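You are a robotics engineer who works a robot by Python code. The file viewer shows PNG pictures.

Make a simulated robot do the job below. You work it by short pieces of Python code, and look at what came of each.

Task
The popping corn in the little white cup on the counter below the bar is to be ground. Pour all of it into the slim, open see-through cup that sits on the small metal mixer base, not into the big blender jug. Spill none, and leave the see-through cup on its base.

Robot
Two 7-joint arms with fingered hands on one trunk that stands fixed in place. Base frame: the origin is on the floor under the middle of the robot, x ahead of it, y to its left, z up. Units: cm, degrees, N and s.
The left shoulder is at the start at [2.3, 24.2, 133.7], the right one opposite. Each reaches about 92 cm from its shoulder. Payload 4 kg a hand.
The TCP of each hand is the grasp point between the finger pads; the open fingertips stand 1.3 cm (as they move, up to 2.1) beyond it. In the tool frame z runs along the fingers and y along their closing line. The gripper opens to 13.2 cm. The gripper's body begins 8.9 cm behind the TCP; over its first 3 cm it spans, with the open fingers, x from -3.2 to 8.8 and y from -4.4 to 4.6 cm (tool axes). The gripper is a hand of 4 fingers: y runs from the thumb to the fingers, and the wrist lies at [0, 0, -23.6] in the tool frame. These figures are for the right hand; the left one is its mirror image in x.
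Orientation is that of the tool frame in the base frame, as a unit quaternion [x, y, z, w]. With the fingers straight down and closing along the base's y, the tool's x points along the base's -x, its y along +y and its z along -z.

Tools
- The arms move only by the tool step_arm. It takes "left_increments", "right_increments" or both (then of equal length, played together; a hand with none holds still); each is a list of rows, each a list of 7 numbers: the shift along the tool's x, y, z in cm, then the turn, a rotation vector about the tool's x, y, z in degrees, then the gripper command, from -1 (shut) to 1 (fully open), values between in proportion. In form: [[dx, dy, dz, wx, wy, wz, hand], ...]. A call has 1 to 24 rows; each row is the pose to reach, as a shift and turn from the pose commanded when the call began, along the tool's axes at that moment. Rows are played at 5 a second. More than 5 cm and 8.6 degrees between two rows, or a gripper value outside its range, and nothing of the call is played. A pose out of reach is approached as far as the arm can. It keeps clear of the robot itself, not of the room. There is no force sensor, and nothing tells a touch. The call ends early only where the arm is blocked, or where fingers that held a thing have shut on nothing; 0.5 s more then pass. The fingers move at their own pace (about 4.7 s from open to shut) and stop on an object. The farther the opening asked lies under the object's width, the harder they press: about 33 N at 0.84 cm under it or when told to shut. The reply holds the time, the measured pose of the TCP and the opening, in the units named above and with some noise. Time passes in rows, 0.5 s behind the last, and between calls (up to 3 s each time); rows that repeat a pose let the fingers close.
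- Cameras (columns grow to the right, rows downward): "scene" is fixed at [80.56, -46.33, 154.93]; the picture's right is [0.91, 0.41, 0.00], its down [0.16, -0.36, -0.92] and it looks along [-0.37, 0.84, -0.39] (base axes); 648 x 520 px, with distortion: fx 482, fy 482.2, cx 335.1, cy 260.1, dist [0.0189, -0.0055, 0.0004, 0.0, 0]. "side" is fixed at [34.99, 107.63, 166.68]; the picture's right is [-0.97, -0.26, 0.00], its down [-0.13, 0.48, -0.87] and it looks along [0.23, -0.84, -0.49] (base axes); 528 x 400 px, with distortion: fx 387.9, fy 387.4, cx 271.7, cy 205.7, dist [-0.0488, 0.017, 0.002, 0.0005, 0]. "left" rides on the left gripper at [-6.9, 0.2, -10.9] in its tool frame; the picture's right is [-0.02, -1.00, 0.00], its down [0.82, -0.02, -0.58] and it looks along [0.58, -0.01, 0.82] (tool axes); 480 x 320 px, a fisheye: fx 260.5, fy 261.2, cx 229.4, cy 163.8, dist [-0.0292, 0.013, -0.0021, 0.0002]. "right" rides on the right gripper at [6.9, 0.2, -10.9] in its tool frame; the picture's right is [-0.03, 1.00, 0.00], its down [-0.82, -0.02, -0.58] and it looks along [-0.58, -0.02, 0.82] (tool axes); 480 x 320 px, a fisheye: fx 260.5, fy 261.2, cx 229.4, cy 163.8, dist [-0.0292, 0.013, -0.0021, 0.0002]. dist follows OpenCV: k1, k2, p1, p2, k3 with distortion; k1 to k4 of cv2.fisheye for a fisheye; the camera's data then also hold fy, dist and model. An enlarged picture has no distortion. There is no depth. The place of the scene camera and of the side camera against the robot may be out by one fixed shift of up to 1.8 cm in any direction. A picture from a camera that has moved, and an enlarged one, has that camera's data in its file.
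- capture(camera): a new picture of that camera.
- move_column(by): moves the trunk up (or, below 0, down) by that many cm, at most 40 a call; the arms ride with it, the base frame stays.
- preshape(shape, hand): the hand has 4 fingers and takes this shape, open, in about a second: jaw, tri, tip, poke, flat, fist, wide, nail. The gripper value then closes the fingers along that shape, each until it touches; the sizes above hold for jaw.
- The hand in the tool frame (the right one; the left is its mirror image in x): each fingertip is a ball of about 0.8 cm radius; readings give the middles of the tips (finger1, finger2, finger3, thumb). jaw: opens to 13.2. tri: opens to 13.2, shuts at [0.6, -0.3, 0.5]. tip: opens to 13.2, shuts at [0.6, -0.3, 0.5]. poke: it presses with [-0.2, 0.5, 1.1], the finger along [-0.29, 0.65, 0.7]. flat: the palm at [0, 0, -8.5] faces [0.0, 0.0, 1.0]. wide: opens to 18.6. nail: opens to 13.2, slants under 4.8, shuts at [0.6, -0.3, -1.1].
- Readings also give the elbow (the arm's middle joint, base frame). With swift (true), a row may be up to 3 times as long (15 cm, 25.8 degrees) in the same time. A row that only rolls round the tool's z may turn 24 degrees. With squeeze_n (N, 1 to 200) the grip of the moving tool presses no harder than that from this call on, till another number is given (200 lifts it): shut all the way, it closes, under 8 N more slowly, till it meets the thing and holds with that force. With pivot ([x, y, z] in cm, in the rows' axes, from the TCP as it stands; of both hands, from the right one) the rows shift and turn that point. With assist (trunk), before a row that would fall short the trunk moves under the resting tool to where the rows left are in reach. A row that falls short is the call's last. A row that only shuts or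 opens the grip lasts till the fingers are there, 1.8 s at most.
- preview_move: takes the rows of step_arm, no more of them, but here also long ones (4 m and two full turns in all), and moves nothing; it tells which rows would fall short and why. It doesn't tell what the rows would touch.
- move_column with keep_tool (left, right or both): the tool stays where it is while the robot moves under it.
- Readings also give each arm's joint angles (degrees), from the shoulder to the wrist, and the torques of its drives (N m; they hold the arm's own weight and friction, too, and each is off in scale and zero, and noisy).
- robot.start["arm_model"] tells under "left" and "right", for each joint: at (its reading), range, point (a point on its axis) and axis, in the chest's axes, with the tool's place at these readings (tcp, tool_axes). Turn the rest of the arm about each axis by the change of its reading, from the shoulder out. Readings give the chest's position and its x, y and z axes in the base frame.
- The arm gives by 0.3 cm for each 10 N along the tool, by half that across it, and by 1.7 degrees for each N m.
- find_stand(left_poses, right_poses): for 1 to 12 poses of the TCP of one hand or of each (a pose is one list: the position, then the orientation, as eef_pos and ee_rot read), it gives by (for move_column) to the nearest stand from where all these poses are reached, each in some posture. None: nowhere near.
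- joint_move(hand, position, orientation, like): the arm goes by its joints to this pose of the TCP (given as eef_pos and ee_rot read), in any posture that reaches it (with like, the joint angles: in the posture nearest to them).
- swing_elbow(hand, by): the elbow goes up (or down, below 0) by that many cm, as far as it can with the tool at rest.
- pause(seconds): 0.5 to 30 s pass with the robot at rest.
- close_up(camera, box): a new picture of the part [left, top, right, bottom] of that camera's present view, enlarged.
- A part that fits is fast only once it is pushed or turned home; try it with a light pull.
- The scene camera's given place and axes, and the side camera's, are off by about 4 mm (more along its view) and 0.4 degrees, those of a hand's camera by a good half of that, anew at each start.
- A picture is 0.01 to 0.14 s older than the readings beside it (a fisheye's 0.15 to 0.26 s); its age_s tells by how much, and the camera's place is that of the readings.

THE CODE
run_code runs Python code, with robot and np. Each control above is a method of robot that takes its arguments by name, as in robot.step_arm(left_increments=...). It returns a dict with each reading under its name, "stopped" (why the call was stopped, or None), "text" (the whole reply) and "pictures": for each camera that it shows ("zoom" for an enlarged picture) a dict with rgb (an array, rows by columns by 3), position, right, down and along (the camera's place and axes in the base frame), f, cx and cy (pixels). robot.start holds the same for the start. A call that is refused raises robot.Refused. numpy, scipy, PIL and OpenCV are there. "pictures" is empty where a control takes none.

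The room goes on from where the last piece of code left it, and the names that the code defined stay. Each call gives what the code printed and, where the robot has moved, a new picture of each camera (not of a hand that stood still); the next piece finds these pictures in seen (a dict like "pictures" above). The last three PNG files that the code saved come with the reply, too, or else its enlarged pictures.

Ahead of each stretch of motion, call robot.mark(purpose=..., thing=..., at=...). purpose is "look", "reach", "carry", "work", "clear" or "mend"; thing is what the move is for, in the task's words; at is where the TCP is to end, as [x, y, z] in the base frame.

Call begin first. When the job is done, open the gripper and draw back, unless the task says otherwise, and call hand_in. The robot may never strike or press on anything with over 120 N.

Request:
begin()

```text
The code runs in /workdir/runs/start0.
time: 0.0
left_eef_pos: [33.54, 40.23, 151.98]
left_ee_rot: [0.0, 1.0, 0.0, 0.0]
left_width: 13.18
left_shape: jaw
left_fingertips: [[-1.81, 7.53, 0.49], [1.79, 7.36, 0.45], [1.84, -7.38, 0.49], [-1.85, -7.41, 0.47]]
left_joint angles: [1.5, 138.9, 26.0, 83.9, -39.2, 112.2, -73.8]
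left_joint torques: [6.49, 9.58, 4.15, -4.28, -0.08, 0.07, -0.1]
left_elbow: [4.66, 46.32, 161.17]
right_eef_pos: [39.45, 6.1, 152.06]
right_ee_rot: [-0.001, 1.0, 0.0, 0.0]
right_width: 13.18
right_shape: jaw
right_fingertips: [[1.77, 7.38, 0.5], [-1.91, 7.46, 0.54], [-1.77, -7.36, 0.49], [1.73, -7.44, 0.52]]
right_joint angles: [139.6, -3.4, -90.2, 51.9, 133.4, -115.2, -24.5]
right_joint torques: [14.25, 4.87, 4.62, -4.28, -0.05, -0.14, -0.14]
right_elbow: [25.53, -19.06, 160.07]
trunk travel left (down, up): [-56.2, 19.3]
chest position: [0.42, 0.13, 133.55]
chest axes: [[0.9999, -0.0002, -0.0128], [0.0002, 1.0, -0.0001], [0.0128, 0.0001, 0.9999]]
at 0 s; pictures: scene, right, left, side
```

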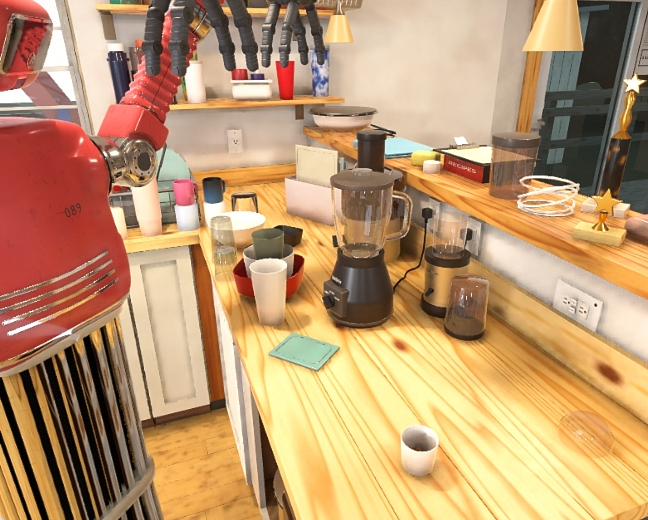

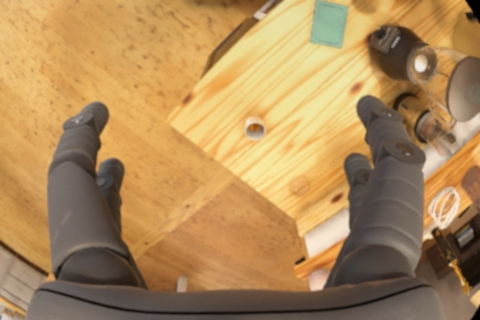

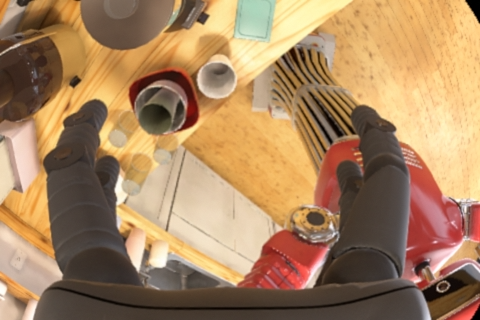

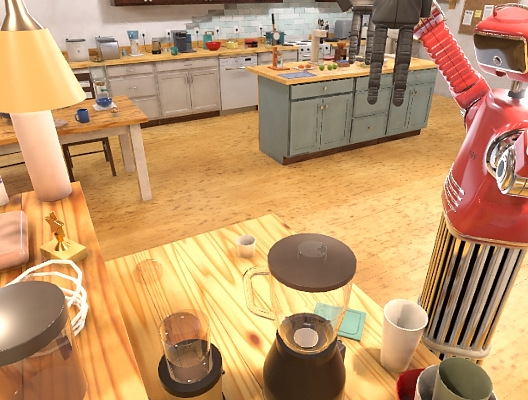

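```python
import json
print(robot.start.keys())
print(robot.start['arm_model'])
for k,v in robot.start['pictures'].items():
    print(k,{a:b for a,b in v.items() if a!='rgb'})
from PIL import Image
Z={}
def zoom(cam,box,name):
    r=robot.close_up(camera=cam,box=box)
    p=r['pictures']['zoom']; Z[name]=p
    Image.fromarray(p['rgb']).save(name+'.png')
    print(name,p['rgb'].shape,{a:b for a,b in p.items() if a!='rgb'})
zoom('scene',[370,400,470,500],'s_cup')
zoom('scene',[390,195,520,350],'s_mix')
zoom('side',[130,290,250,400],'d_mix')
```

```text
dict_keys(['stopped', 'text', 'time', 'left_eef_pos', 'left_ee_rot', 'left_width', 'left_shape', 'left_fingertips', 'left_joint angles', 'left_joint torques', 'left_elbow', 'right_eef_pos', 'right_ee_rot', 'right_width', 'right_shape', 'right_fingertips', 'right_joint angles', 'right_joint torques', 'right_elbow', 'trunk travel left (down, up)', 'chest position', 'chest axes', 'pictures', 'arm_model'])
{'left': {'at': [1.45, 138.91, 25.96, 83.92, -39.19, 112.19, -73.81], 'range': [[-66.0, 170.0], [-23.0, 147.0], [-147.0, 147.0], [2.0, 144.0], [-164.0, 164.0], [-115.0, 115.0], [-172.0, 172.0]], 'point': [[1.92, 17.03, 0.15], [1.92, 24.23, 0.15], [1.71, 31.2, 8.14], [3.98, 46.45, 27.75], [12.86, 45.87, 34.03], [32.49, 40.14, 42.66], [32.56, 40.14, 37.16]], 'axis': [[0.0, -1.0, -0.0001], [0.9997, 0.0, 0.0259], [0.0196, -0.6572, -0.7535], [0.4529, 0.6777, -0.5793], [-0.8843, 0.2584, -0.389], [0.2791, 0.9603, 0.0036], [-0.0127, -0.0001, 0.9999]], 'slides': [False, False, False, False, False, False, False], 'tcp': [32.79, 40.14, 19.03], 'tool_axes': [[-0.9999, 0.0002, -0.0127], [0.0002, 1.0, 0.0001], [0.0127, 0.0001, -0.9999]]}, 'right': {'at': [139.58, -3.41, -90.21, 51.93, 133.36, -115.24, -24.55], 'range': [[-66.0, 170.0], [-23.0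, 147.0], [-147.0, 147.0], [2.0, 144.0], [-164.0, 164.0], [-115.0, 115.0], [-172.0, 172.0]], 'point': [[1.92, -17.05, 0.15], [1.92, -24.25, 0.15], [8.78, -23.62, 8.21], [24.68, -19.07, 26.89], [30.19, -12.23, 33.33], [38.42, 6.02, 42.91], [38.49, 6.02, 37.41]], 'axis': [[0.0, -1.0, -0.0001], [0.7617, 0.0, -0.6479], [0.6468, 0.0594, 0.7604], [-0.7619, 0.0036, 0.6477], [0.3707, 0.8225, 0.4314], [0.9093, -0.416, 0.0118], [0.0131, 0.0001, -0.9999]], 'slides': [False, False, False, False, False, False, False], 'tcp': [38.73, 6.03, 19.27], 'tool_axes': [[-0.9999, 0.0006, -0.0131], [0.0006, 1.0, 0.0001], [0.0131, 0.0001, -0.9999]]}}
scene {'position': array([ 80.56, -46.33, 154.93]), 'right': array([0.9138, 0.4063, 0.    ]), 'down': array([ 0.1603, -0.3605, -0.9189]), 'along': array([-0.3733,  0.8396, -0.3945]), 'f': 482.0, 'cx': 335.1, 'cy': 260.1, 'fy': 482.2, 'dist': array([ 0.0189, -0.0055,  0.0004,  0.    ,  0.    ]), 'model': 'radial', 'age_s': 0.081}
right {'position': array([ 32.43,   6.12, 162.95]), 'right': array([ 0.0269,  0.9997, -0.    ]), 'down': array([ 0.8165, -0.0219,  0.577 ]), 'along': array([ 0.5768, -0.0155, -0.8168]), 'f': 260.5, 'cx': 229.4, 'cy': 163.8, 'fy': 261.2, 'dist': array([-0.0292,  0.013 , -0.0021,  0.0002]), 'model': 'fisheye', 'age_s': 0.204}
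left {'position': array([ 40.45,  40.41, 162.92]), 'right': array([ 2.530e-02, -9.997e-01,  9.000e-04]), 'down': array([-0.8156, -0.0201,  0.5782]), 'along': array([-0.5781, -0.0154, -0.8158]), 'f': 260.5, 'cx': 229.4, 'cy': 163.8, 'fy': 261.2, 'dist': array([-0.0292,  0.013 , -0.0021,  0.0002]), 'model': 'fisheye', 'age_s': 0.215}
side {'position': array([ 34.99, 107.63, 166.68]), 'right': array([-0.9656, -0.2599,  0.    ]), 'down': array([-0.1281,  0.4759, -0.8701]), 'along': array([ 0.2262, -0.8402, -0.4929]), 'f': 387.9, 'cx': 271.7, 'cy': 205.7, 'fy': 387.4, 'dist': array([-0.0488,  0.017 ,  0.002 ,  0.0005,  0.    ]), 'model': 'radial', 'age_s': 0.09}
s_cup (520, 648, 3) {'position': array([ 80.56, -46.33, 154.93]), 'right': array([0.9138, 0.4063, 0.    ]), 'down': array([ 0.1603, -0.3605, -0.9189]), 'along': array([-0.3733,  0.8396, -0.3945]), 'f': 2524.3, 'cx': -119.3, 'cy': -730.0, 'age_s': 0.081}
s_mix (520, 648, 3) {'position': array([ 80.56, -46.33, 154.93]), 'right': array([0.9138, 0.4063, 0.    ]), 'down': array([ 0.1603, -0.3605, -0.9189]), 'along': array([-0.3733,  0.8396, -0.3945]), 'f': 1617.7, 'cx': -77.6, 'cy': 218.2, 'age_s': 0.081}
d_mix (399, 528, 3) {'position': array([ 34.99, 107.63, 166.68]), 'right': array([-0.9656, -0.2599,  0.    ]), 'down': array([-0.1281,  0.4759, -0.8701]), 'along': array([ 0.2262, -0.8402, -0.4929]), 'f': 1373.8, 'cx': 557.4, 'cy': -299.5, 'age_s': 0.09}
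at 0 s; pictures: s_cup.png, s_mix.png, d_mix.png
```

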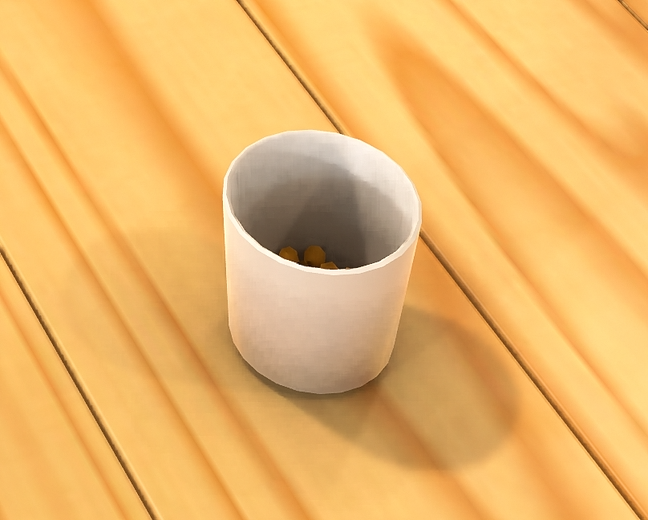

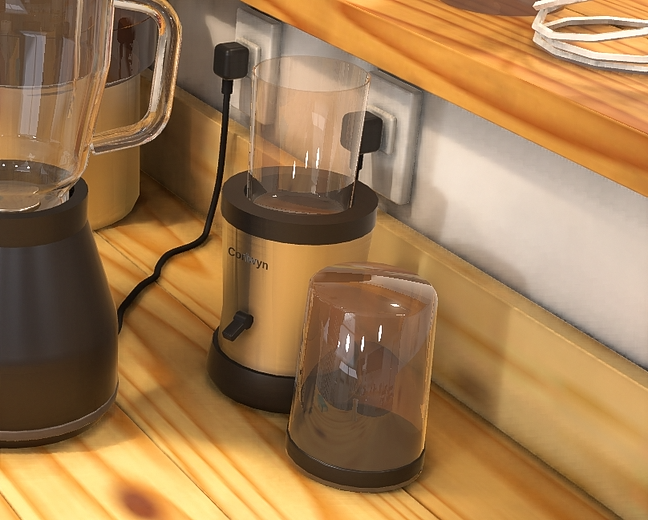

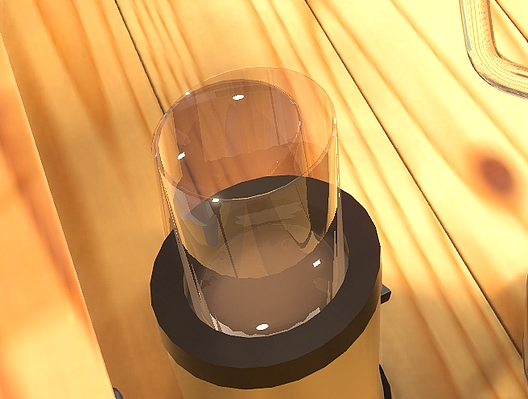

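```python
zoom('side',[216,222,276,268],'d_cup')
zoom('right',[225,103,285,153],'r_cup')
zoom('right',[370,60,480,170],'r_mix')
```

```text
d_cup (399, 528, 3) {'position': array([ 34.99, 107.63, 166.68]), 'right': array([-0.9656, -0.2599,  0.    ]), 'down': array([-0.1281,  0.4759, -0.8701]), 'along': array([ 0.2262, -0.8402, -0.4929]), 'f': 3354.9, 'cx': 486.7, 'cy': -141.4, 'age_s': 0.09}
r_cup (480, 480, 3) {'position': array([ 32.43,   6.12, 162.95]), 'right': array([ 0.0269,  0.9997, -0.    ]), 'down': array([ 0.8165, -0.0219,  0.577 ]), 'along': array([ 0.5768, -0.0155, -0.8168]), 'f': 1790.6, 'cx': 56.8, 'cy': 493.4, 'age_s': 0.204}
r_mix (480, 480, 3) {'position': array([ 32.43,   6.12, 162.95]), 'right': array([ 0.0269,  0.9997, -0.    ]), 'down': array([ 0.8165, -0.0219,  0.577 ]), 'along': array([ 0.5768, -0.0155, -0.8168]), 'f': 457.8, 'cx': -277.1, 'cy': 387.6, 'age_s': 0.204}
at 0 s; pictures: d_cup.png, r_cup.png, r_mix.png
```

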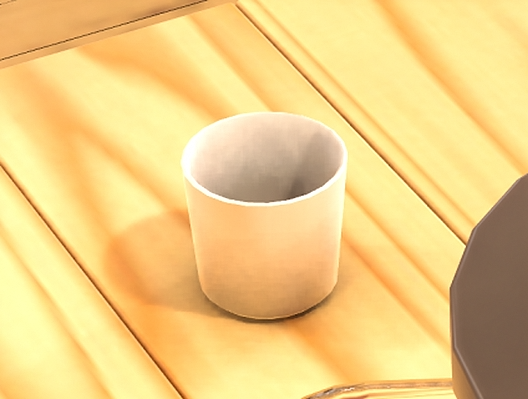

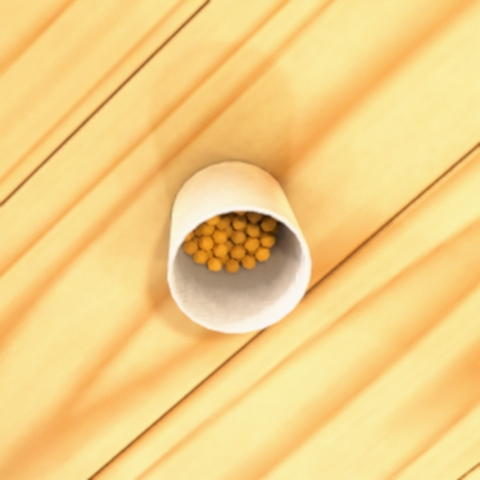

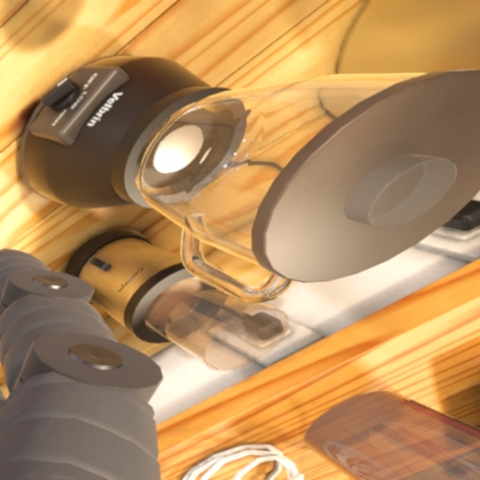

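```python
import cv2
from scipy.optimize import least_squares
from scipy.spatial.transform import Rotation as Rot
P0=robot.start['pictures']
def Rm(p): return np.array([p['right'],p['down'],p['along']])
def ray(p,u,v):
    K=np.array([[p['f'],0,p['cx']],[0,p.get('fy',p['f']),p['cy']],[0,0,1.]])
    pt=np.array([[[u,v]]],float)
    if p.get('model')=='fisheye': x=cv2.fisheye.undistortPoints(pt,K,np.array(p['dist'],float))[0,0]
    elif p.get('model')=='radial': x=cv2.undistortPoints(pt,K,np.array(p['dist'],float))[0,0]
    else: x=np.array([(u-p['cx'])/p['f'],(v-p['cy'])/p['f']])
    d=Rm(p).T@np.array([x[0],x[1],1.]); return np.array(p['position'],float),d/np.linalg.norm(d)
def proj(p,X):
    X=np.atleast_2d(np.array(X,float)); c=(X-p['position'])@Rm(p).T
    K=np.array([[p['f'],0,p['cx']],[0,p.get('fy',p['f']),p['cy']],[0,0,1.]])
    if p.get('model')=='fisheye': return cv2.fisheye.projectPoints(c[None],np.zeros(3),np.zeros(3),K,np.array(p['dist'],float))[0][0]
    return cv2.projectPoints(c,np.zeros(3),np.zeros(3),K,np.array(p['dist'],float) if p.get('model')=='radial' else None)[0][:,0]
def tri(*obs):
    A=np.zeros((3,3));b=np.zeros(3);rs=[ray(*o) for o in obs]
    for o,d in rs:
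        M=np.eye(3)-np.outer(d,d);A+=M;b+=M@o
    X=np.linalg.solve(A,b)
    return X.round(2),[round(float(np.linalg.norm(np.cross(X-o,d))),2) for o,d in rs]
def onz(p,u,v,z):
    o,d=ray(p,u,v);return (o+d*(z-o[2])/d[2]).round(2)
print('cup rim',tri((Z['s_cup'],322,201),(Z['d_cup'],265,158),(Z['r_cup'],240,270)))
print('cup rim s,d',tri((Z['s_cup'],322,201),(Z['d_cup'],265,158)))
print('cup rim s,r',tri((Z['s_cup'],322,201),(Z['r_cup'],240,270)))
print('cup rim d,r',tri((Z['d_cup'],265,158),(Z['r_cup'],240,270)))
print('mix rim',tri((Z['s_mix'],311,74),(Z['d_mix'],247,133)))
print('mix rim',tri((Z['s_mix'],311,74),(Z['d_mix'],247,133),(Z['r_mix'],248,338)))
print('mix collar',tri((Z['s_mix'],299,195),(Z['d_mix'],266,271)))
zoom('scene',[425,200,505,270],'s_mix2')
zoom('side',[150,300,220,360],'d_mix2')
zoom('scene',[330,100,648,440],'s_wide')
```

```text
cup rim (array([68.29, 13.3 , 97.83]), [0.71, 0.34, 0.96])
cup rim s,d (array([68.53, 13.87, 98.13]), [0.07, 0.07])
cup rim s,r (array([68.08, 13.14, 98.06]), [0.82, 0.82])
cup rim d,r (array([68.41, 12.76, 97.09]), [0.51, 0.51])
mix rim (array([ 60.69,  67.64, 118.14]), [0.11, 0.11])
mix rim (array([ 60.61,  66.84, 117.31]), [1.1, 0.4, 1.33])
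mix collar (array([ 60.73,  67.71, 108.62]), [0.06, 0.06])
s_mix2 (520, 648, 3) {'position': array([ 80.56, -46.33, 154.93]), 'right': array([0.9138, 0.4063, 0.    ]), 'down': array([ 0.1603, -0.3605, -0.9189]), 'along': array([-0.3733,  0.8396, -0.3945]), 'f': 3586.1, 'cx': -640.6, 'cy': 446.3, 'age_s': 0.081}
d_mix2 (399, 528, 3) {'position': array([ 34.99, 107.63, 166.68]), 'right': array([-0.9656, -0.2599,  0.    ]), 'down': array([-0.1281,  0.4759, -0.8701]), 'along': array([ 0.2262, -0.8402, -0.4929]), 'f': 2526.8, 'cx': 833.4, 'cy': -616.6, 'age_s': 0.09}
s_wide (520, 648, 3) {'position': array([ 80.56, -46.33, 154.93]), 'right': array([0.9138, 0.4063, 0.    ]), 'down': array([ 0.1603, -0.3605, -0.9189]), 'along': array([-0.3733,  0.8396, -0.3945]), 'f': 738.7, 'cx': 135.4, 'cy': 244.8, 'age_s': 0.081}
at 0 s; pictures: s_mix2.png, d_mix2.png, s_wide.png
```

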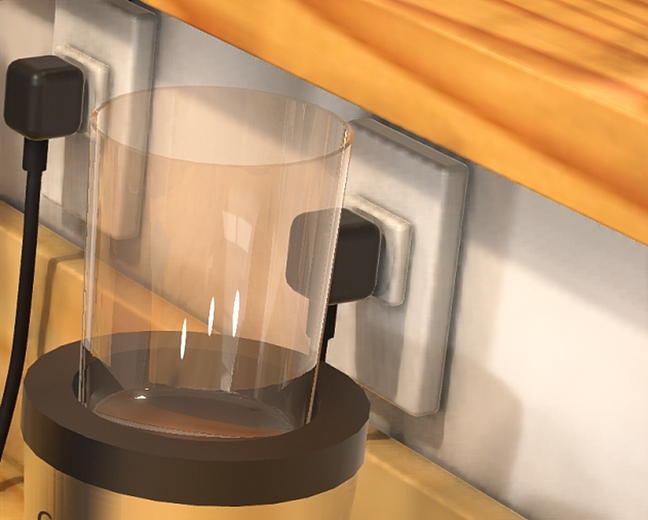

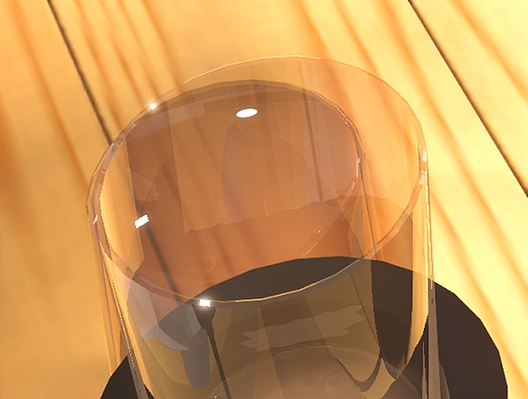

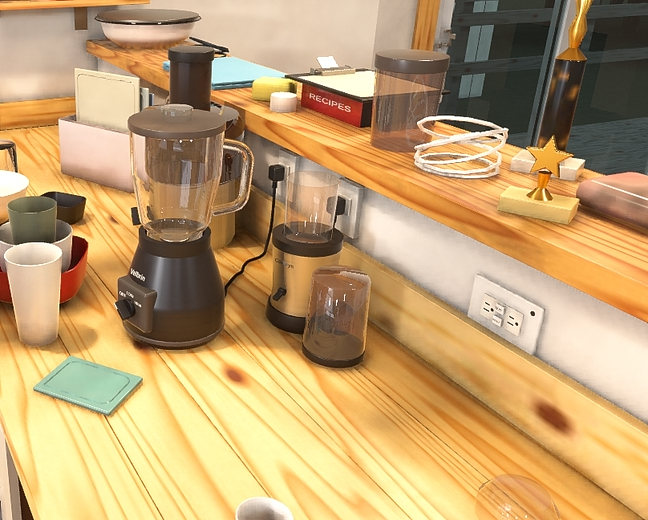

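```python
def tips(r,h):
    R=Rot.from_quat(r[h+'_ee_rot']).as_matrix()
    return np.array(r[h+'_eef_pos'])+np.array(r[h+'_fingertips'])@R.T
T=np.vstack([tips(robot.start,'right'),tips(robot.start,'left')]);print(T)
def overlay(p,pts,name,rad=None,col=(0,255,0),lines=None):
    im=p['rgb'].copy()
    if pts is not None:
      for X,uv in zip(pts,proj(p,pts)):
        d=(X-p['position'])@p['along']
        cv2.circle(im,tuple(int(round(a*16)) for a in uv),int(16*(rad*p['f']/d if rad else 1.5)),col,1,cv2.LINE_AA,4)
    for L in (lines or []):
        uv=proj(p,L); cv2.polylines(im,[np.round(uv*16).astype(np.int32)],False,col,1,cv2.LINE_AA,4)
    Image.fromarray(im).save(name+'.png')
zoom('scene',[135,0,265,95],'s_rh')
zoom('scene',[250,0,340,80],'s_lh')
zoom('side',[335,30,425,115],'d_h')
for n in ['s_rh','s_lh','d_h']: overlay(Z[n],T,n+'_o',0.8)
```

```text
[[ 37.66524355  13.47644524 151.56      ]
 [ 41.34507619  13.56380508 151.52      ]
 [ 41.23471645  -1.25644528 151.57      ]
 [ 37.73488345  -1.34344512 151.54      ]
 [ 35.35        47.76       151.49      ]
 [ 31.75        47.59       151.53      ]
 [ 31.7         32.85       151.49      ]
 [ 35.39        32.82       151.51      ]]
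s_rh (520, 648, 3) {'position': array([ 80.56, -46.33, 154.93]), 'right': array([0.9138, 0.4063, 0.    ]), 'down': array([ 0.1603, -0.3605, -0.9189]), 'along': array([-0.3733,  0.8396, -0.3945]), 'f': 2413.0, 'cx': 997.2, 'cy': 1318.8, 'age_s': 0.081}
s_lh (520, 648, 3) {'position': array([ 80.56, -46.33, 154.93]), 'right': array([0.9138, 0.4063, 0.    ]), 'down': array([ 0.1603, -0.3605, -0.9189]), 'along': array([-0.3733,  0.8396, -0.3945]), 'f': 3159.3, 'cx': 585.9, 'cy': 1696.7, 'age_s': 0.081}
d_h (399, 528, 3) {'position': array([ 34.99, 107.63, 166.68]), 'right': array([-0.9656, -0.2599,  0.    ]), 'down': array([-0.1281,  0.4759, -0.8701]), 'along': array([ 0.2262, -0.8402, -0.4929]), 'f': 1758.1, 'cx': -233.7, 'cy': 812.8, 'age_s': 0.09}
at 0 s; pictures: s_rh_o.png, s_lh_o.png, d_h_o.png
```

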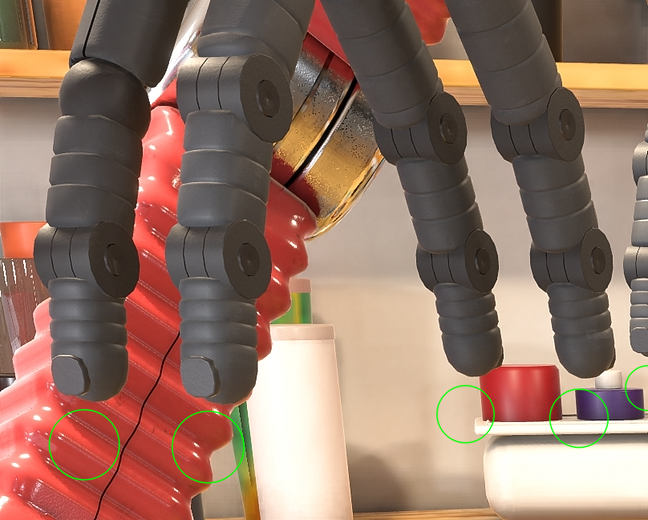

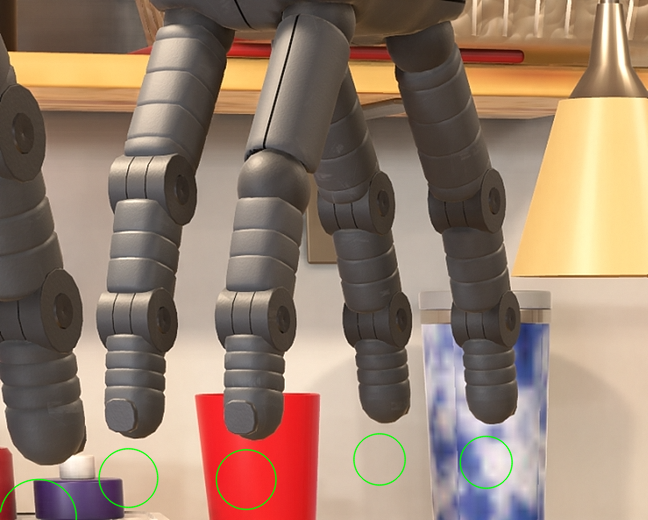

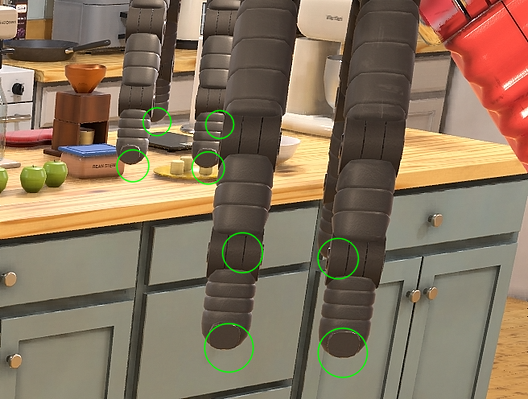

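```python
zoom('scene',[255,315,425,385],'s_pad')
zoom('side',[230,280,390,380],'d_pad')
zoom('right',[290,0,390,100],'r_pad')
```

```text
s_pad (520, 648, 3) {'position': array([ 80.56, -46.33, 154.93]), 'right': array([0.9138, 0.4063, 0.    ]), 'down': array([ 0.1603, -0.3605, -0.9189]), 'along': array([-0.3733,  0.8396, -0.3945]), 'f': 1839.2, 'cx': 305.3, 'cy': -82.5, 'age_s': 0.081}
d_pad (399, 528, 3) {'position': array([ 34.99, 107.63, 166.68]), 'right': array([-0.9656, -0.2599,  0.    ]), 'down': array([-0.1281,  0.4759, -0.8701]), 'along': array([ 0.2262, -0.8402, -0.4929]), 'f': 1267.0, 'cx': 137.4, 'cy': -210.0, 'age_s': 0.09}
r_pad (480, 480, 3) {'position': array([ 32.43,   6.12, 162.95]), 'right': array([ 0.0269,  0.9997, -0.    ]), 'down': array([ 0.8165, -0.0219,  0.577 ]), 'along': array([ 0.5768, -0.0155, -0.8168]), 'f': 759.2, 'cx': -183.4, 'cy': 673.3, 'age_s': 0.204}
at 0 s; pictures: s_pad.png, d_pad.png, r_pad.png
```

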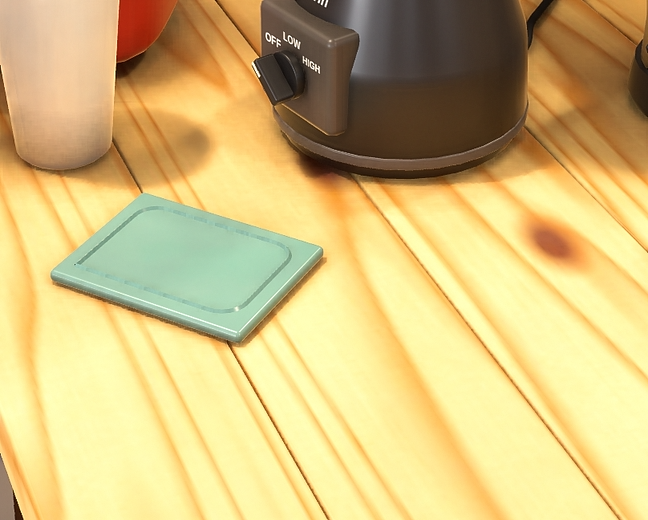

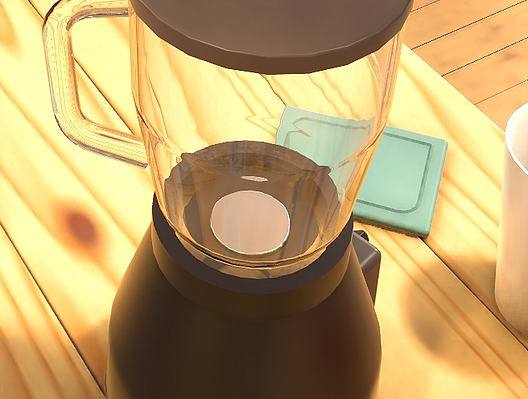

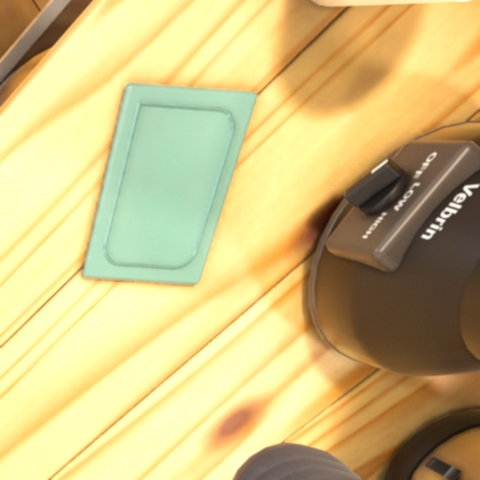

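```python
zoom('left',[170,0,300,110],'l_pad')
zoom('side',[0,170,300,400],'d_wide')
zoom('right',[270,120,480,300],'r_wide')
```

```text
l_pad (480, 480, 3) {'position': array([ 40.45,  40.41, 162.92]), 'right': array([ 2.530e-02, -9.997e-01,  9.000e-04]), 'down': array([-0.8156, -0.0201,  0.5782]), 'along': array([-0.5781, -0.0154, -0.8158]), 'f': 798.8, 'cx': 218.0, 'cy': 626.7, 'age_s': 0.215}
d_wide (399, 528, 3) {'position': array([ 34.99, 107.63, 166.68]), 'right': array([-0.9656, -0.2599,  0.    ]), 'down': array([-0.1281,  0.4759, -0.8701]), 'along': array([ 0.2262, -0.8402, -0.4929]), 'f': 655.5, 'cx': 475.7, 'cy': 62.4, 'age_s': 0.09}
r_wide (480, 480, 3) {'position': array([ 32.43,   6.12, 162.95]), 'right': array([ 0.0269,  0.9997, -0.    ]), 'down': array([ 0.8165, -0.0219,  0.577 ]), 'along': array([ 0.5768, -0.0155, -0.8168]), 'f': 292.6, 'cx': -46.7, 'cy': 135.7, 'age_s': 0.204}
at 0 s; pictures: l_pad.png, d_wide.png, r_wide.png
```

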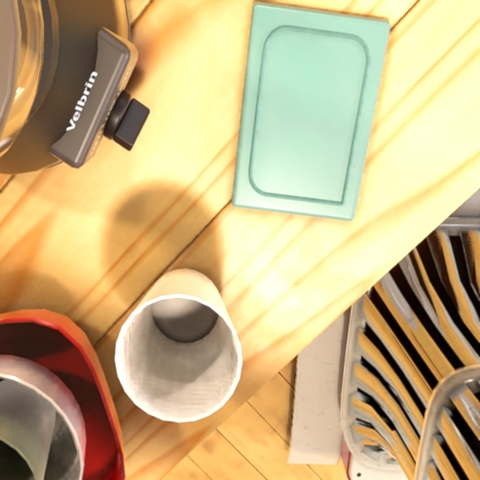

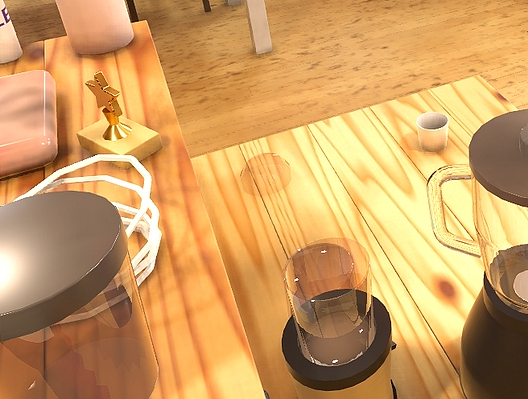

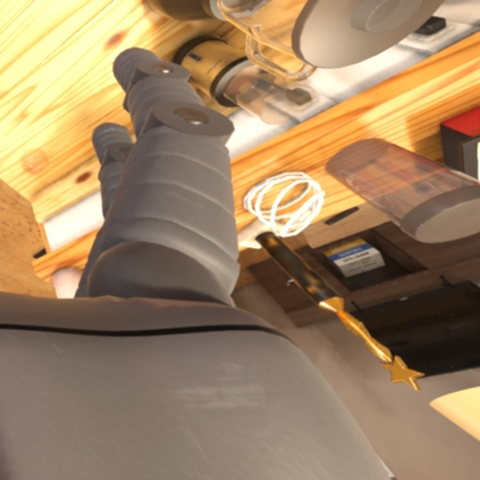

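```python
camof={'s':'scene','d':'side','r':'right','l':'left'}
known=[('s_rh',T[3],88,364),('s_rh',T[2],218,366),('s_rh',T[0],471,348),('s_rh',T[1],583,349),
('s_lh',T[6],134,409),('s_lh',T[7],253,411),('s_lh',T[5],384,398),('s_lh',T[4],490,399),
('d_h',T[4],226,325),('d_h',T[5],344,333),('d_h',T[1],132,149),('d_h',T[0],208,152)]
feat={'A':[('s_pad',51,273),('r_pad',126,85),('l_pad',353,218),('d_pad',447,141)],
'B':[('s_pad',143,193),('r_pad',257,94),('l_pad',233,204),('d_pad',429,231)],
'C':[('s_pad',324,247),('r_pad',197,284),('l_pad',254,3)],
'D':[('s_pad',239,335),('r_pad',83,277),('l_pad',390,19),('d_pad',285,105)],
'knot':[('s_pad',550,240),('d_pad',80,227),('r_pad',235,424)],
'cup':[('s_cup',322,201),('d_cup',265,158),('r_cup',240,270)],
'mix':[('s_mix2',222,126),('d_mix2',261,179),('r_mix',248,338)],
'collar':[('s_mix',299,195),('d_mix',266,271)]}
names=list(feat)
def adj(p,c,x):
    i='sdrl'.index(c); q=dict(p)
    q['position']=p['position']+x[3+6*i:6+6*i]+(x[:3] if c in 'sd' else 0)
    R=Rot.from_rotvec(np.radians(x[6+6*i:9+6*i]))
    for k in ['right','down','along']: q[k]=R.apply(p[k])
    return q
def res(x):
    r=list(x[:3]/1.2)
    for i,c in enumerate('sdrl'):
        s=1 if c in 'sd' else .55
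        r+=list(x[3+6*i:6+6*i]/(.3*s))+list(x[6+6*i:9+6*i]/(.3*s))
    for n,X,u,v in known:
        p=adj(Z[n],n[0],x); d=(X-p['position'])@p['along']
        r+=list((proj(p,X)[0]-[u,v])/p['f']*d/0.1)
    for j,k in enumerate(names):
        X=x[27+3*j:30+3*j]
        for n,u,v in feat[k]:
            p=adj(Z[n],n[0],x); d=(X-p['position'])@p['along']
            r+=list((proj(p,X)[0]-[u,v])/p['f']*d/(0.4 if n=='r_mix' else 0.12))
    return np.array(r)
x0=np.concatenate([np.zeros(27)]+[tri(*[(Z[n],u,v) for n,u,v in feat[k]])[0] for k in names])
sol=least_squares(res,x0);XC=sol.x
print(XC[:3].round(2),XC[3:27].reshape(4,6).round(2),sol.cost,np.abs(sol.fun).max())
for j,k in enumerate(names): print(k,XC[27+3*j:30+3*j].round(2))
def C(n): return adj(Z[n],n[0],XC)
def circ(c,r,n=60):
    t=np.linspace(0,2*np.pi,n);return np.array(c)+r*np.c_[np.cos(t),np.sin(t),0*t]
def fitc(n,pts,z):
    Q=np.array([onz(C(n),u,v,z)[:2] for u,v in pts])
    s=least_squares(lambda a:np.linalg.norm(Q-a[:2],axis=1)-a[2],[*Q.mean(0),3]);return s.x.round(2),np.abs(s.fun).max().round(2)
zc=XC[27+3*5+2];zm=XC[27+3*6+2];zt=XC[27+3*4+2]
print(fitc('s_cup',[(223,187),(310,130),(422,212),(335,274),(250,146),(395,160),(250,242),(395,257)],zc))
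print(fitc('d_cup',[(182,160),(270,112),(348,155),(260,206)],zc))
print(fitc('r_cup',[(168,270),(240,207),(311,268),(240,333)],zc))
print(fitc('s_mix2',[(91,118),(210,86),(354,134),(240,166),(130,150),(310,101)],zm))
print(fitc('d_mix2',[(93,220),(290,56),(428,160),(230,303),(153,106),(360,259)],zm))
print('bottom',fitc('s_cup',[(231,340),(255,372),(290,389),(325,393),(365,383),(386,364)],zt))
print('bottom',fitc('d_cup',[(203,292),(230,313),(270,319),(310,310),(334,290)],zt))
```

```text
[-0.09 -0.56 -1.22] [[ 0.04  0.02 -0.36 -0.17  0.11 -0.04]
 [-0.04 -0.06  0.29 -0.07  0.13  0.06]
 [ 0.14  0.03  0.1   0.09 -0.17 -0.11]
 [-0.03  0.03  0.04  0.03  0.05  0.  ]] 14.054232217593196 2.080985106436763
A [30.31 29.31 92.01]
B [31.1  39.   92.18]
C [43.78 37.98 92.1 ]
D [43.08 28.37 91.92]
knot [55.82 44.8  91.66]
cup [68.48 12.78 96.84]
mix [ 60.81  66.45 116.49]
collar [ 60.8   66.54 106.95]
(array([68.57, 12.8 ,  2.98]), np.float64(0.04))
(array([68.47, 12.64,  2.98]), np.float64(0.01))
(array([68.5 , 12.84,  2.97]), np.float64(0.01))
(array([60.84, 66.58,  4.22]), np.float64(0.09))
(array([60.84, 66.23,  4.11]), np.float64(0.09))
bottom (array([68.51, 12.75,  2.57]), np.float64(0.03))
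bottom (array([68.42, 12.78,  2.54]), np.float64(0.01))
at 0 s; pictures: none, as the robot has not moved
```

```python
Z['s_full']=P0['scene'];Z['d_full']=P0['side'];Z['r_full']=P0['right'];Z['l_full']=P0['left']
def t(*o): return tri(*[(C(n),u,v) for n,u,v in o])
print('blender lid',t(('s_wide',177,119),('d_full',311,259)))
print('lid knob',t(('s_wide',177,107),('d_full',312,246),('r_mix',415,190)))
print('handle top outer',t(('s_wide',250,150),('d_pad',50,10),('r_mix',262,298)))
print('handle bot outer',t(('s_wide',243,205),('d_pad',68,135),('r_mix',187,264)))
print('dark cup top',t(('s_mix',373,283),('d_mix',228,133)))
print('dark cup bottom',onz(C('s_mix'),355,455,91.6))
print('jar lid',t(('s_wide',412,54),('d_wide',35,255)))
print('trophy star',t(('s_wide',548,158),('d_wide',103,92)))
print('glass dome',t(('s_full',587,432),('d_wide',266,176)))
print('lamp bottom',t(('s_full',553,50),('d_full',25,100)))
# bar top edge line : planes from two cameras
def plane(n,a,b):
    o,d1=ray(C(n),*a);_,d2=ray(C(n),*b);nn=np.cross(d1,d2);nn/=np.linalg.norm(nn);return nn,nn@o
zoom('scene',[400,150,648,300],'s_bar')
zoom('side',[60,170,200,400],'d_bar')
zoom('scene',[480,0,648,130],'s_lamp')
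```

```text
blender lid (array([ 41.82,  55.74, 126.65]), [0.08, 0.08])
lid knob (array([ 41.76,  55.1 , 128.63]), [0.17, 0.25, 0.39])
handle top outer (array([ 52.74,  57.42, 122.55]), [0.12, 0.21, 0.31])
handle bot outer (array([ 52.26,  57.29, 113.8 ]), [0.11, 0.08, 0.11])
dark cup top (array([ 67.91,  57.29, 105.07]), [0.11, 0.11])
dark cup bottom [68.22 56.99 91.6 ]
jar lid (array([ 71.44,  84.31, 133.61]), [0.49, 0.49])
trophy star (array([ 91.73,  57.31, 126.17]), [0.12, 0.12])
glass dome (array([93.42, 30.27, 92.59]), [0.31, 0.31])
lamp bottom (array([ 77.5 ,  68.47, 153.55]), [0.2, 0.2])
s_bar (520, 648, 3) {'position': array([ 80.56, -46.33, 154.93]), 'right': array([0.9138, 0.4063, 0.    ]), 'down': array([ 0.1603, -0.3605, -0.9189]), 'along': array([-0.3733,  0.8396, -0.3945]), 'f': 1269.9, 'cx': -170.8, 'cy': 352.0, 'age_s': 0.081}
d_bar (399, 528, 3) {'position': array([ 34.99, 107.63, 166.68]), 'right': array([-0.9656, -0.2599,  0.    ]), 'down': array([-0.1281,  0.4759, -0.8701]), 'along': array([ 0.2262, -0.8402, -0.4929]), 'f': 659.4, 'cx': 481.9, 'cy': 62.0, 'age_s': 0.09}
s_lamp (520, 648, 3) {'position': array([ 80.56, -46.33, 154.93]), 'right': array([0.9138, 0.4063, 0.    ]), 'down': array([ 0.1603, -0.3605, -0.9189]), 'along': array([-0.3733,  0.8396, -0.3945]), 'f': 1876.6, 'cx': -561.1, 'cy': 1014.4, 'age_s': 0.081}
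at 0 s; pictures: s_bar.png, d_bar.png, s_lamp.png
```

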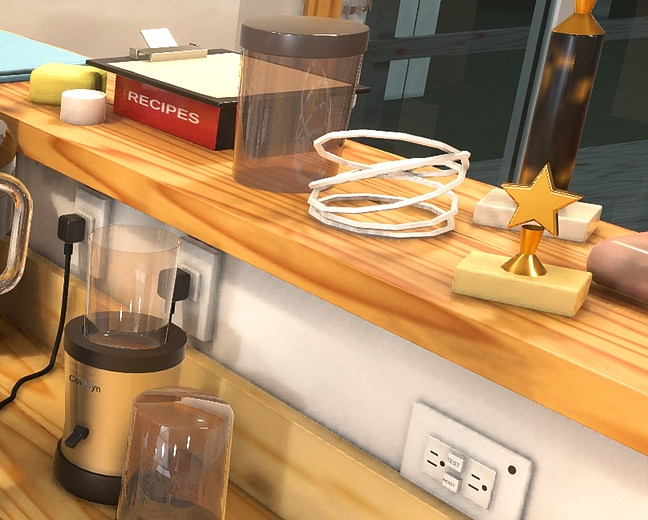

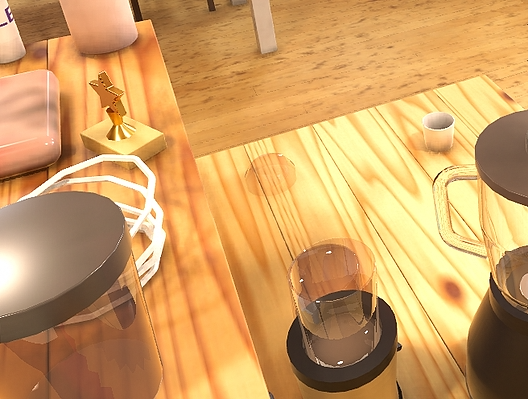

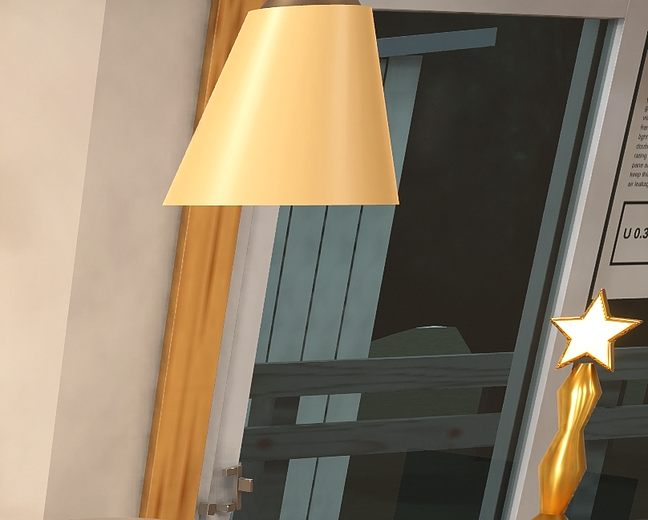

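```python
n1,c1=plane('s_bar',(20,121),(648,402))
n2,c2=plane('d_bar',(151,20),(269,398))
n3,c3=plane('s_bar',(20,150),(648,458))
for y in [30,50,66,80,100]:
    a=np.linalg.solve(np.array([n1,n2,[0,1,0]]),[c1,c2,y]);b=np.linalg.solve(np.array([n3,[1,0,0],[0,1,0]]),[c3,a[0],y]);print(a.round(1),b.round(1))
for uv in [(452,292),(575,316),(590,300)]: print('trophy',onz(C('s_bar'),*uv,119.8))
for uv in [(310,215),(380,236),(455,225),(235,180),(280,193)]: print('cable/jar',onz(C('s_bar'),*uv,120))
for uv in [(200,235),(245,390),(295,519)]: print('edge',onz(C('s_full'),*uv,91.6))
print('corner',onz(C('d_full'),272,214,91.6),onz(C('d_full'),106,261,91.6))
print('lid',fitc('d_full',[(267,258),(311,234),(356,262),(311,287)],126.7))
print('white tumbler',t(('s_full',268,266),('d_full',406,314)))
print('dark cup',fitc('s_mix',[(287,450),(320,483),(365,492),(410,483),(424,465)],91.6))
```

```text
[109.6  30.  118.1] [109.6  30.  114.5]
[ 89.6  50.  118.2] [ 89.6  50.  114.7]
[ 73.6  66.  118.3] [ 73.6  66.  114.8]
[ 59.7  80.  118.4] [ 59.7  80.  115. ]
[ 39.7 100.  118.6] [ 39.7 100.  115.2]
trophy [ 86.89  52.98 119.8 ]
trophy [ 94.84  51.17 119.8 ]
trophy [ 96.12  55.17 119.8 ]
cable/jar [ 75.55  68.4  120.  ]
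cable/jar [ 81.42  64.5  120.  ]
cable/jar [ 87.18  70.29 120.  ]
cable/jar [ 67.95  77.46 120.  ]
cable/jar [ 72.39  74.53 120.  ]
edge [-32.68  85.25  91.6 ]
edge [32.33 17.07 91.6 ]
edge [55.11 -4.29 91.6 ]
corner [ 67.14 -13.51  91.6 ] [109.61  27.9   91.6 ]
lid (array([41.9 , 55.58,  7.23]), np.float64(0.08))
white tumbler (array([ 23.01,  42.76, 106.44]), [0.03, 0.03])
dark cup (array([68.18, 56.87,  4.76]), np.float64(0.07))
at 0 s; pictures: none, as the robot has not moved
```

```python
AM=robot.start['arm_model']['left']
CH=np.array(robot.start['chest position']);CA=np.array(robot.start['chest axes'])
q0=np.array(AM['at']);RNG=np.array(AM['range'])
PT=np.array(AM['point']);AX=np.array(AM['axis']);AX/=np.linalg.norm(AX,axis=1)[:,None]
def rod(a,t):
    K=np.array([[0,-a[2],a[1]],[a[2],0,-a[0]],[-a[1],a[0],0]]);return np.eye(3)+np.sin(t)*K+(1-np.cos(t))*K@K
def fk(q):
    R=CA.T.copy();p=CH.copy();pts=[];axs=[]
    for i in range(7):
        pts.append(R@PT[i]+p);axs.append(R@AX[i])
        Ri=rod(AX[i],np.radians(q[i]-q0[i]));p=p+R@(PT[i]-Ri@PT[i]);R=R@Ri
    return R@np.array(AM['tcp'])+p,R@np.array(AM['tool_axes']).T,np.array(pts),np.array(axs)
print([a.round(2) for a in fk(q0)[:3]])
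def ik(p,R,q,it=40,mid=0.0):
    q=np.array(q,float)
    for k in range(it):
        pp,RR,pts,axs=fk(q)
        e=np.r_[(p-pp)/30,Rot.from_matrix(R@RR.T).as_rotvec()]
        if np.linalg.norm(e)<1e-3 and k>0:break
        J=np.vstack([np.cross(axs,pp-pts).T/30,axs.T])
        Ji=J.T@np.linalg.inv(J@J.T+1e-3*np.eye(6))
        dq=Ji@e
        if k==0 and mid: dq+=(np.eye(7)-Ji@J)@(-mid*((q-RNG.mean(1))/(np.ptp(RNG,axis=1)/2))**3)
        q=np.clip(q+np.degrees(dq)*min(1,0.3/max(np.abs(dq).max(),1e-9)),RNG[:,0],RNG[:,1])
    return q,np.linalg.norm(e)
ZT=91.55;CUP=np.array([68.5,12.8,ZT]);HC=5.3;RC=2.98
MIX=np.array([60.82,66.42,116.5])
def Rz(a):return rod([0,0,1],np.radians(a))
def Ry(a):return rod([0,1,0],np.radians(a))
def grip(phi,h=2.9):
    # tool pose in the cup frame (origin bottom centre, x = approach)
    s,c=np.sin(np.radians(phi)),np.cos(np.radians(phi))
    R=np.array([[-s,0,-c],[0,1,0],[c,0,-s]]).T
    return np.array([0,0,h])-R[:,2]*0.5,R
def cup_pose(lip,alpha,theta,psi):
    R=Rz(alpha)@Ry(theta)@Rz(-psi)
    l=Rz(psi)@np.array([RC,0,HC]);return lip-R@l,R
def cyl(P,c,r,z0,z1):
    a=np.linalg.norm(P[:,:2]-c,axis=1)-r;b=np.maximum(z0-P[:,2],P[:,2]-z1)
    return np.hypot(np.maximum(a,0),np.maximum(b,0))+np.minimum(np.maximum(a,b),0)
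def half(a,b): return np.hypot(np.maximum(a,0),np.maximum(b,0))+np.minimum(np.maximum(a,b),0)
def obst(P):
    rr=np.abs(np.linalg.norm(P[:,:2]-MIX[:2],axis=1)-4.1)
    return dict(jug=cyl(P,[41.9,55.6],7.5,91,129),jbase=cyl(P,[41.9,55.6],9.5,91,108),handle=np.minimum(cyl(P,[52.3,57.4],1.5,112,124),cyl(P,[50,57],1.5,112,124)),
     bar=half((139.6-P[:,0]-P[:,1])/2**.5,P[:,2]-118.4),coil=cyl(P,[81,72],8,118,128),jar=cyl(P,[71.4,84],7,118,134.5),lamp=cyl(P,[77.5,68.5],7.5,153,220),
     trophy=cyl(P,[91.7,57.3],6,118,130),dark=cyl(P,[68.1,57],4.8,91,105.6),base=cyl(P,MIX[:2],6,91,107),recv=half(rr-.1,P[:,2]-116.5),
     tumbler=cyl(P,[23,42.8],4.5,91,107),counter=half((49-P[:,0]-P[:,1])/2**.5,P[:,2]-ZT),rhand=cyl(P,[38,6.1],9,150,180))
def handpts(w=5.6):
    S=[]
    for x in(-1.8,1.8):
        for s in(-1,1):
            y=w/2+.8
            S+=[[x,s*y,.5,.9],[x,s*y,-.8,.9],[x,s*(y+.2),-2,1.2],[x,s*(y+.5),-3.8,1.1],[x,s*max(y,4.8),-5.5,1.3],[x,s*4,-8,1.3]]
    for x in(-1.5,1.5):
        for y in(-2.6,0,2.6):
            for z in(-10.9,-13.5,-16):S.append([x,y,z,2.3])
    S+=[[-6.9,-1,-11.3,2.5],[-6.9,1,-11.3,2.5],[-5,0,-14,2.5],[0,0,-19,4.5],[0,0,-23.6,5]]
    return np.array(S)
def clear(p,R,q=None,w=5.6):
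    H=handpts(w);P=p+H[:,:3]@R.T;r=H[:,3]
    if q is not None:
        pts=fk(q)[2];L=np.linspace(0,1,8)[:,None]
        P=np.vstack([P,pts[3]+L*(pts[5]-pts[3]),pts[1]+L*(pts[3]-pts[1])]);r=np.r_[r,[5.5]*16]
    return {k:float((v-r).min()) for k,v in obst(P).items()}
out=[]
for phi in [30]:
  gp,gR=grip(phi)
  for psi in [-75,-60,-45,-30,-15,0,15,30,45,60,75]:
    for al in range(0,360,15):
        m={};dm=0
        for th in [50,70,90,110,128]:
            lip=MIX+Rz(al)@np.array([-1.5,0,1.8])
            cp,cR=cup_pose(lip,al,th,psi);p=cp+cR@gp;R=cR@gR
            for k,v in clear(p,R).items(): m[k]=min(m.get(k,99),v)
            dm=max(dm,np.linalg.norm(p-23.6*R[:,2]-[2.3,24.2,133.7]))
        rv=m.pop('recv');k=min(m,key=m.get)
        if dm<70 and m[k]>1: print(phi,psi,al,'reach',round(dm,1),'recv',round(rv,1),k,round(m[k],1))
```

```text
[array([ 33.46,  40.27, 152.15]), array([[-1.,  0., -0.],
       [ 0.,  1., -0.],
       [ 0., -0., -1.]]), array([[  2.35,  17.16, 133.67],
       [  2.35,  24.36, 133.67],
       [  2.24,  31.33, 141.66],
       [  4.76,  46.58, 161.24],
       [ 13.72,  46.  , 167.41],
       [ 33.46,  40.27, 175.79],
       [ 33.46,  40.27, 170.29]])]
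30 -30 300 reach 63.5 recv 0.7 handle 1.5
30 -30 315 reach 68.2 recv 0.7 handle 2.5
30 -15 300 reach 68.9 recv 1.3 bar 2.9
30 15 135 reach 69.5 recv 1.3 handle 3.7
30 30 120 reach 67.0 recv 0.7 handle 2.0
30 30 135 reach 64.1 recv 0.7 jug 1.9
at 0 s; pictures: none, as the robot has not moved
```

```python
def pour_pose(phi,psi,beta,th,back=1.3,up=1.8,g=None):
    gp,gR=g or grip(phi)
    _,cR=cup_pose(MIX,0,th,psi);z=(cR@gR)[:,2]
    al=beta-np.degrees(np.arctan2(z[1],z[0]))
    lip=MIX+Rz(al)@np.array([-back,0,up])
    cp,cR=cup_pose(lip,al,th,psi);return cp+cR@gp,cR@gR,al
for phi in [30]:
  for psi in [-70,-55,-40,-30,30,40,55,70]:
    for beta in range(50,125,10):
        m={};dm=0;als=[];el=[]
        for th in [50,70,90,110,128]:
            p,R,al=pour_pose(phi,psi,beta,th);als.append(round(al));el.append(round(np.degrees(np.arcsin(-R[2,2]))))
            for k,v in clear(p,R).items(): m[k]=min(m.get(k,99),v)
            dm=max(dm,np.linalg.norm(p-23.6*R[:,2]-[2.3,24.2,133.7]))
        rv=m.pop('recv');k=sorted(m,key=m.get)[:2]
        if dm<69 and m[k[0]]>1: print(phi,psi,beta,'reach',round(dm,1),'recv',round(rv,1),[(a,round(m[a],1)) for a in k],als,el)
```

```text
30 -55 100 reach 65.2 recv 0.4 [('handle', 1.0), ('jug', 3.2)] [5, -13, -25, -32, -35] [45, 40, 30, 17, 5]
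30 -40 100 reach 65.1 recv 0.8 [('handle', 1.0), ('jug', 3.3)] [14, -14, -32, -41, -45] [56, 53, 42, 27, 12]
30 -30 90 reach 63.9 recv 0.8 [('handle', 1.3), ('jug', 3.1)] [13, -26, -49, -59, -63] [64, 61, 49, 32, 16]
30 -30 100 reach 65.4 recv 0.8 [('handle', 1.3), ('jug', 3.5)] [23, -16, -39, -49, -53] [64, 61, 49, 32, 16]
at 0 s; pictures: none, as the robot has not moved
```

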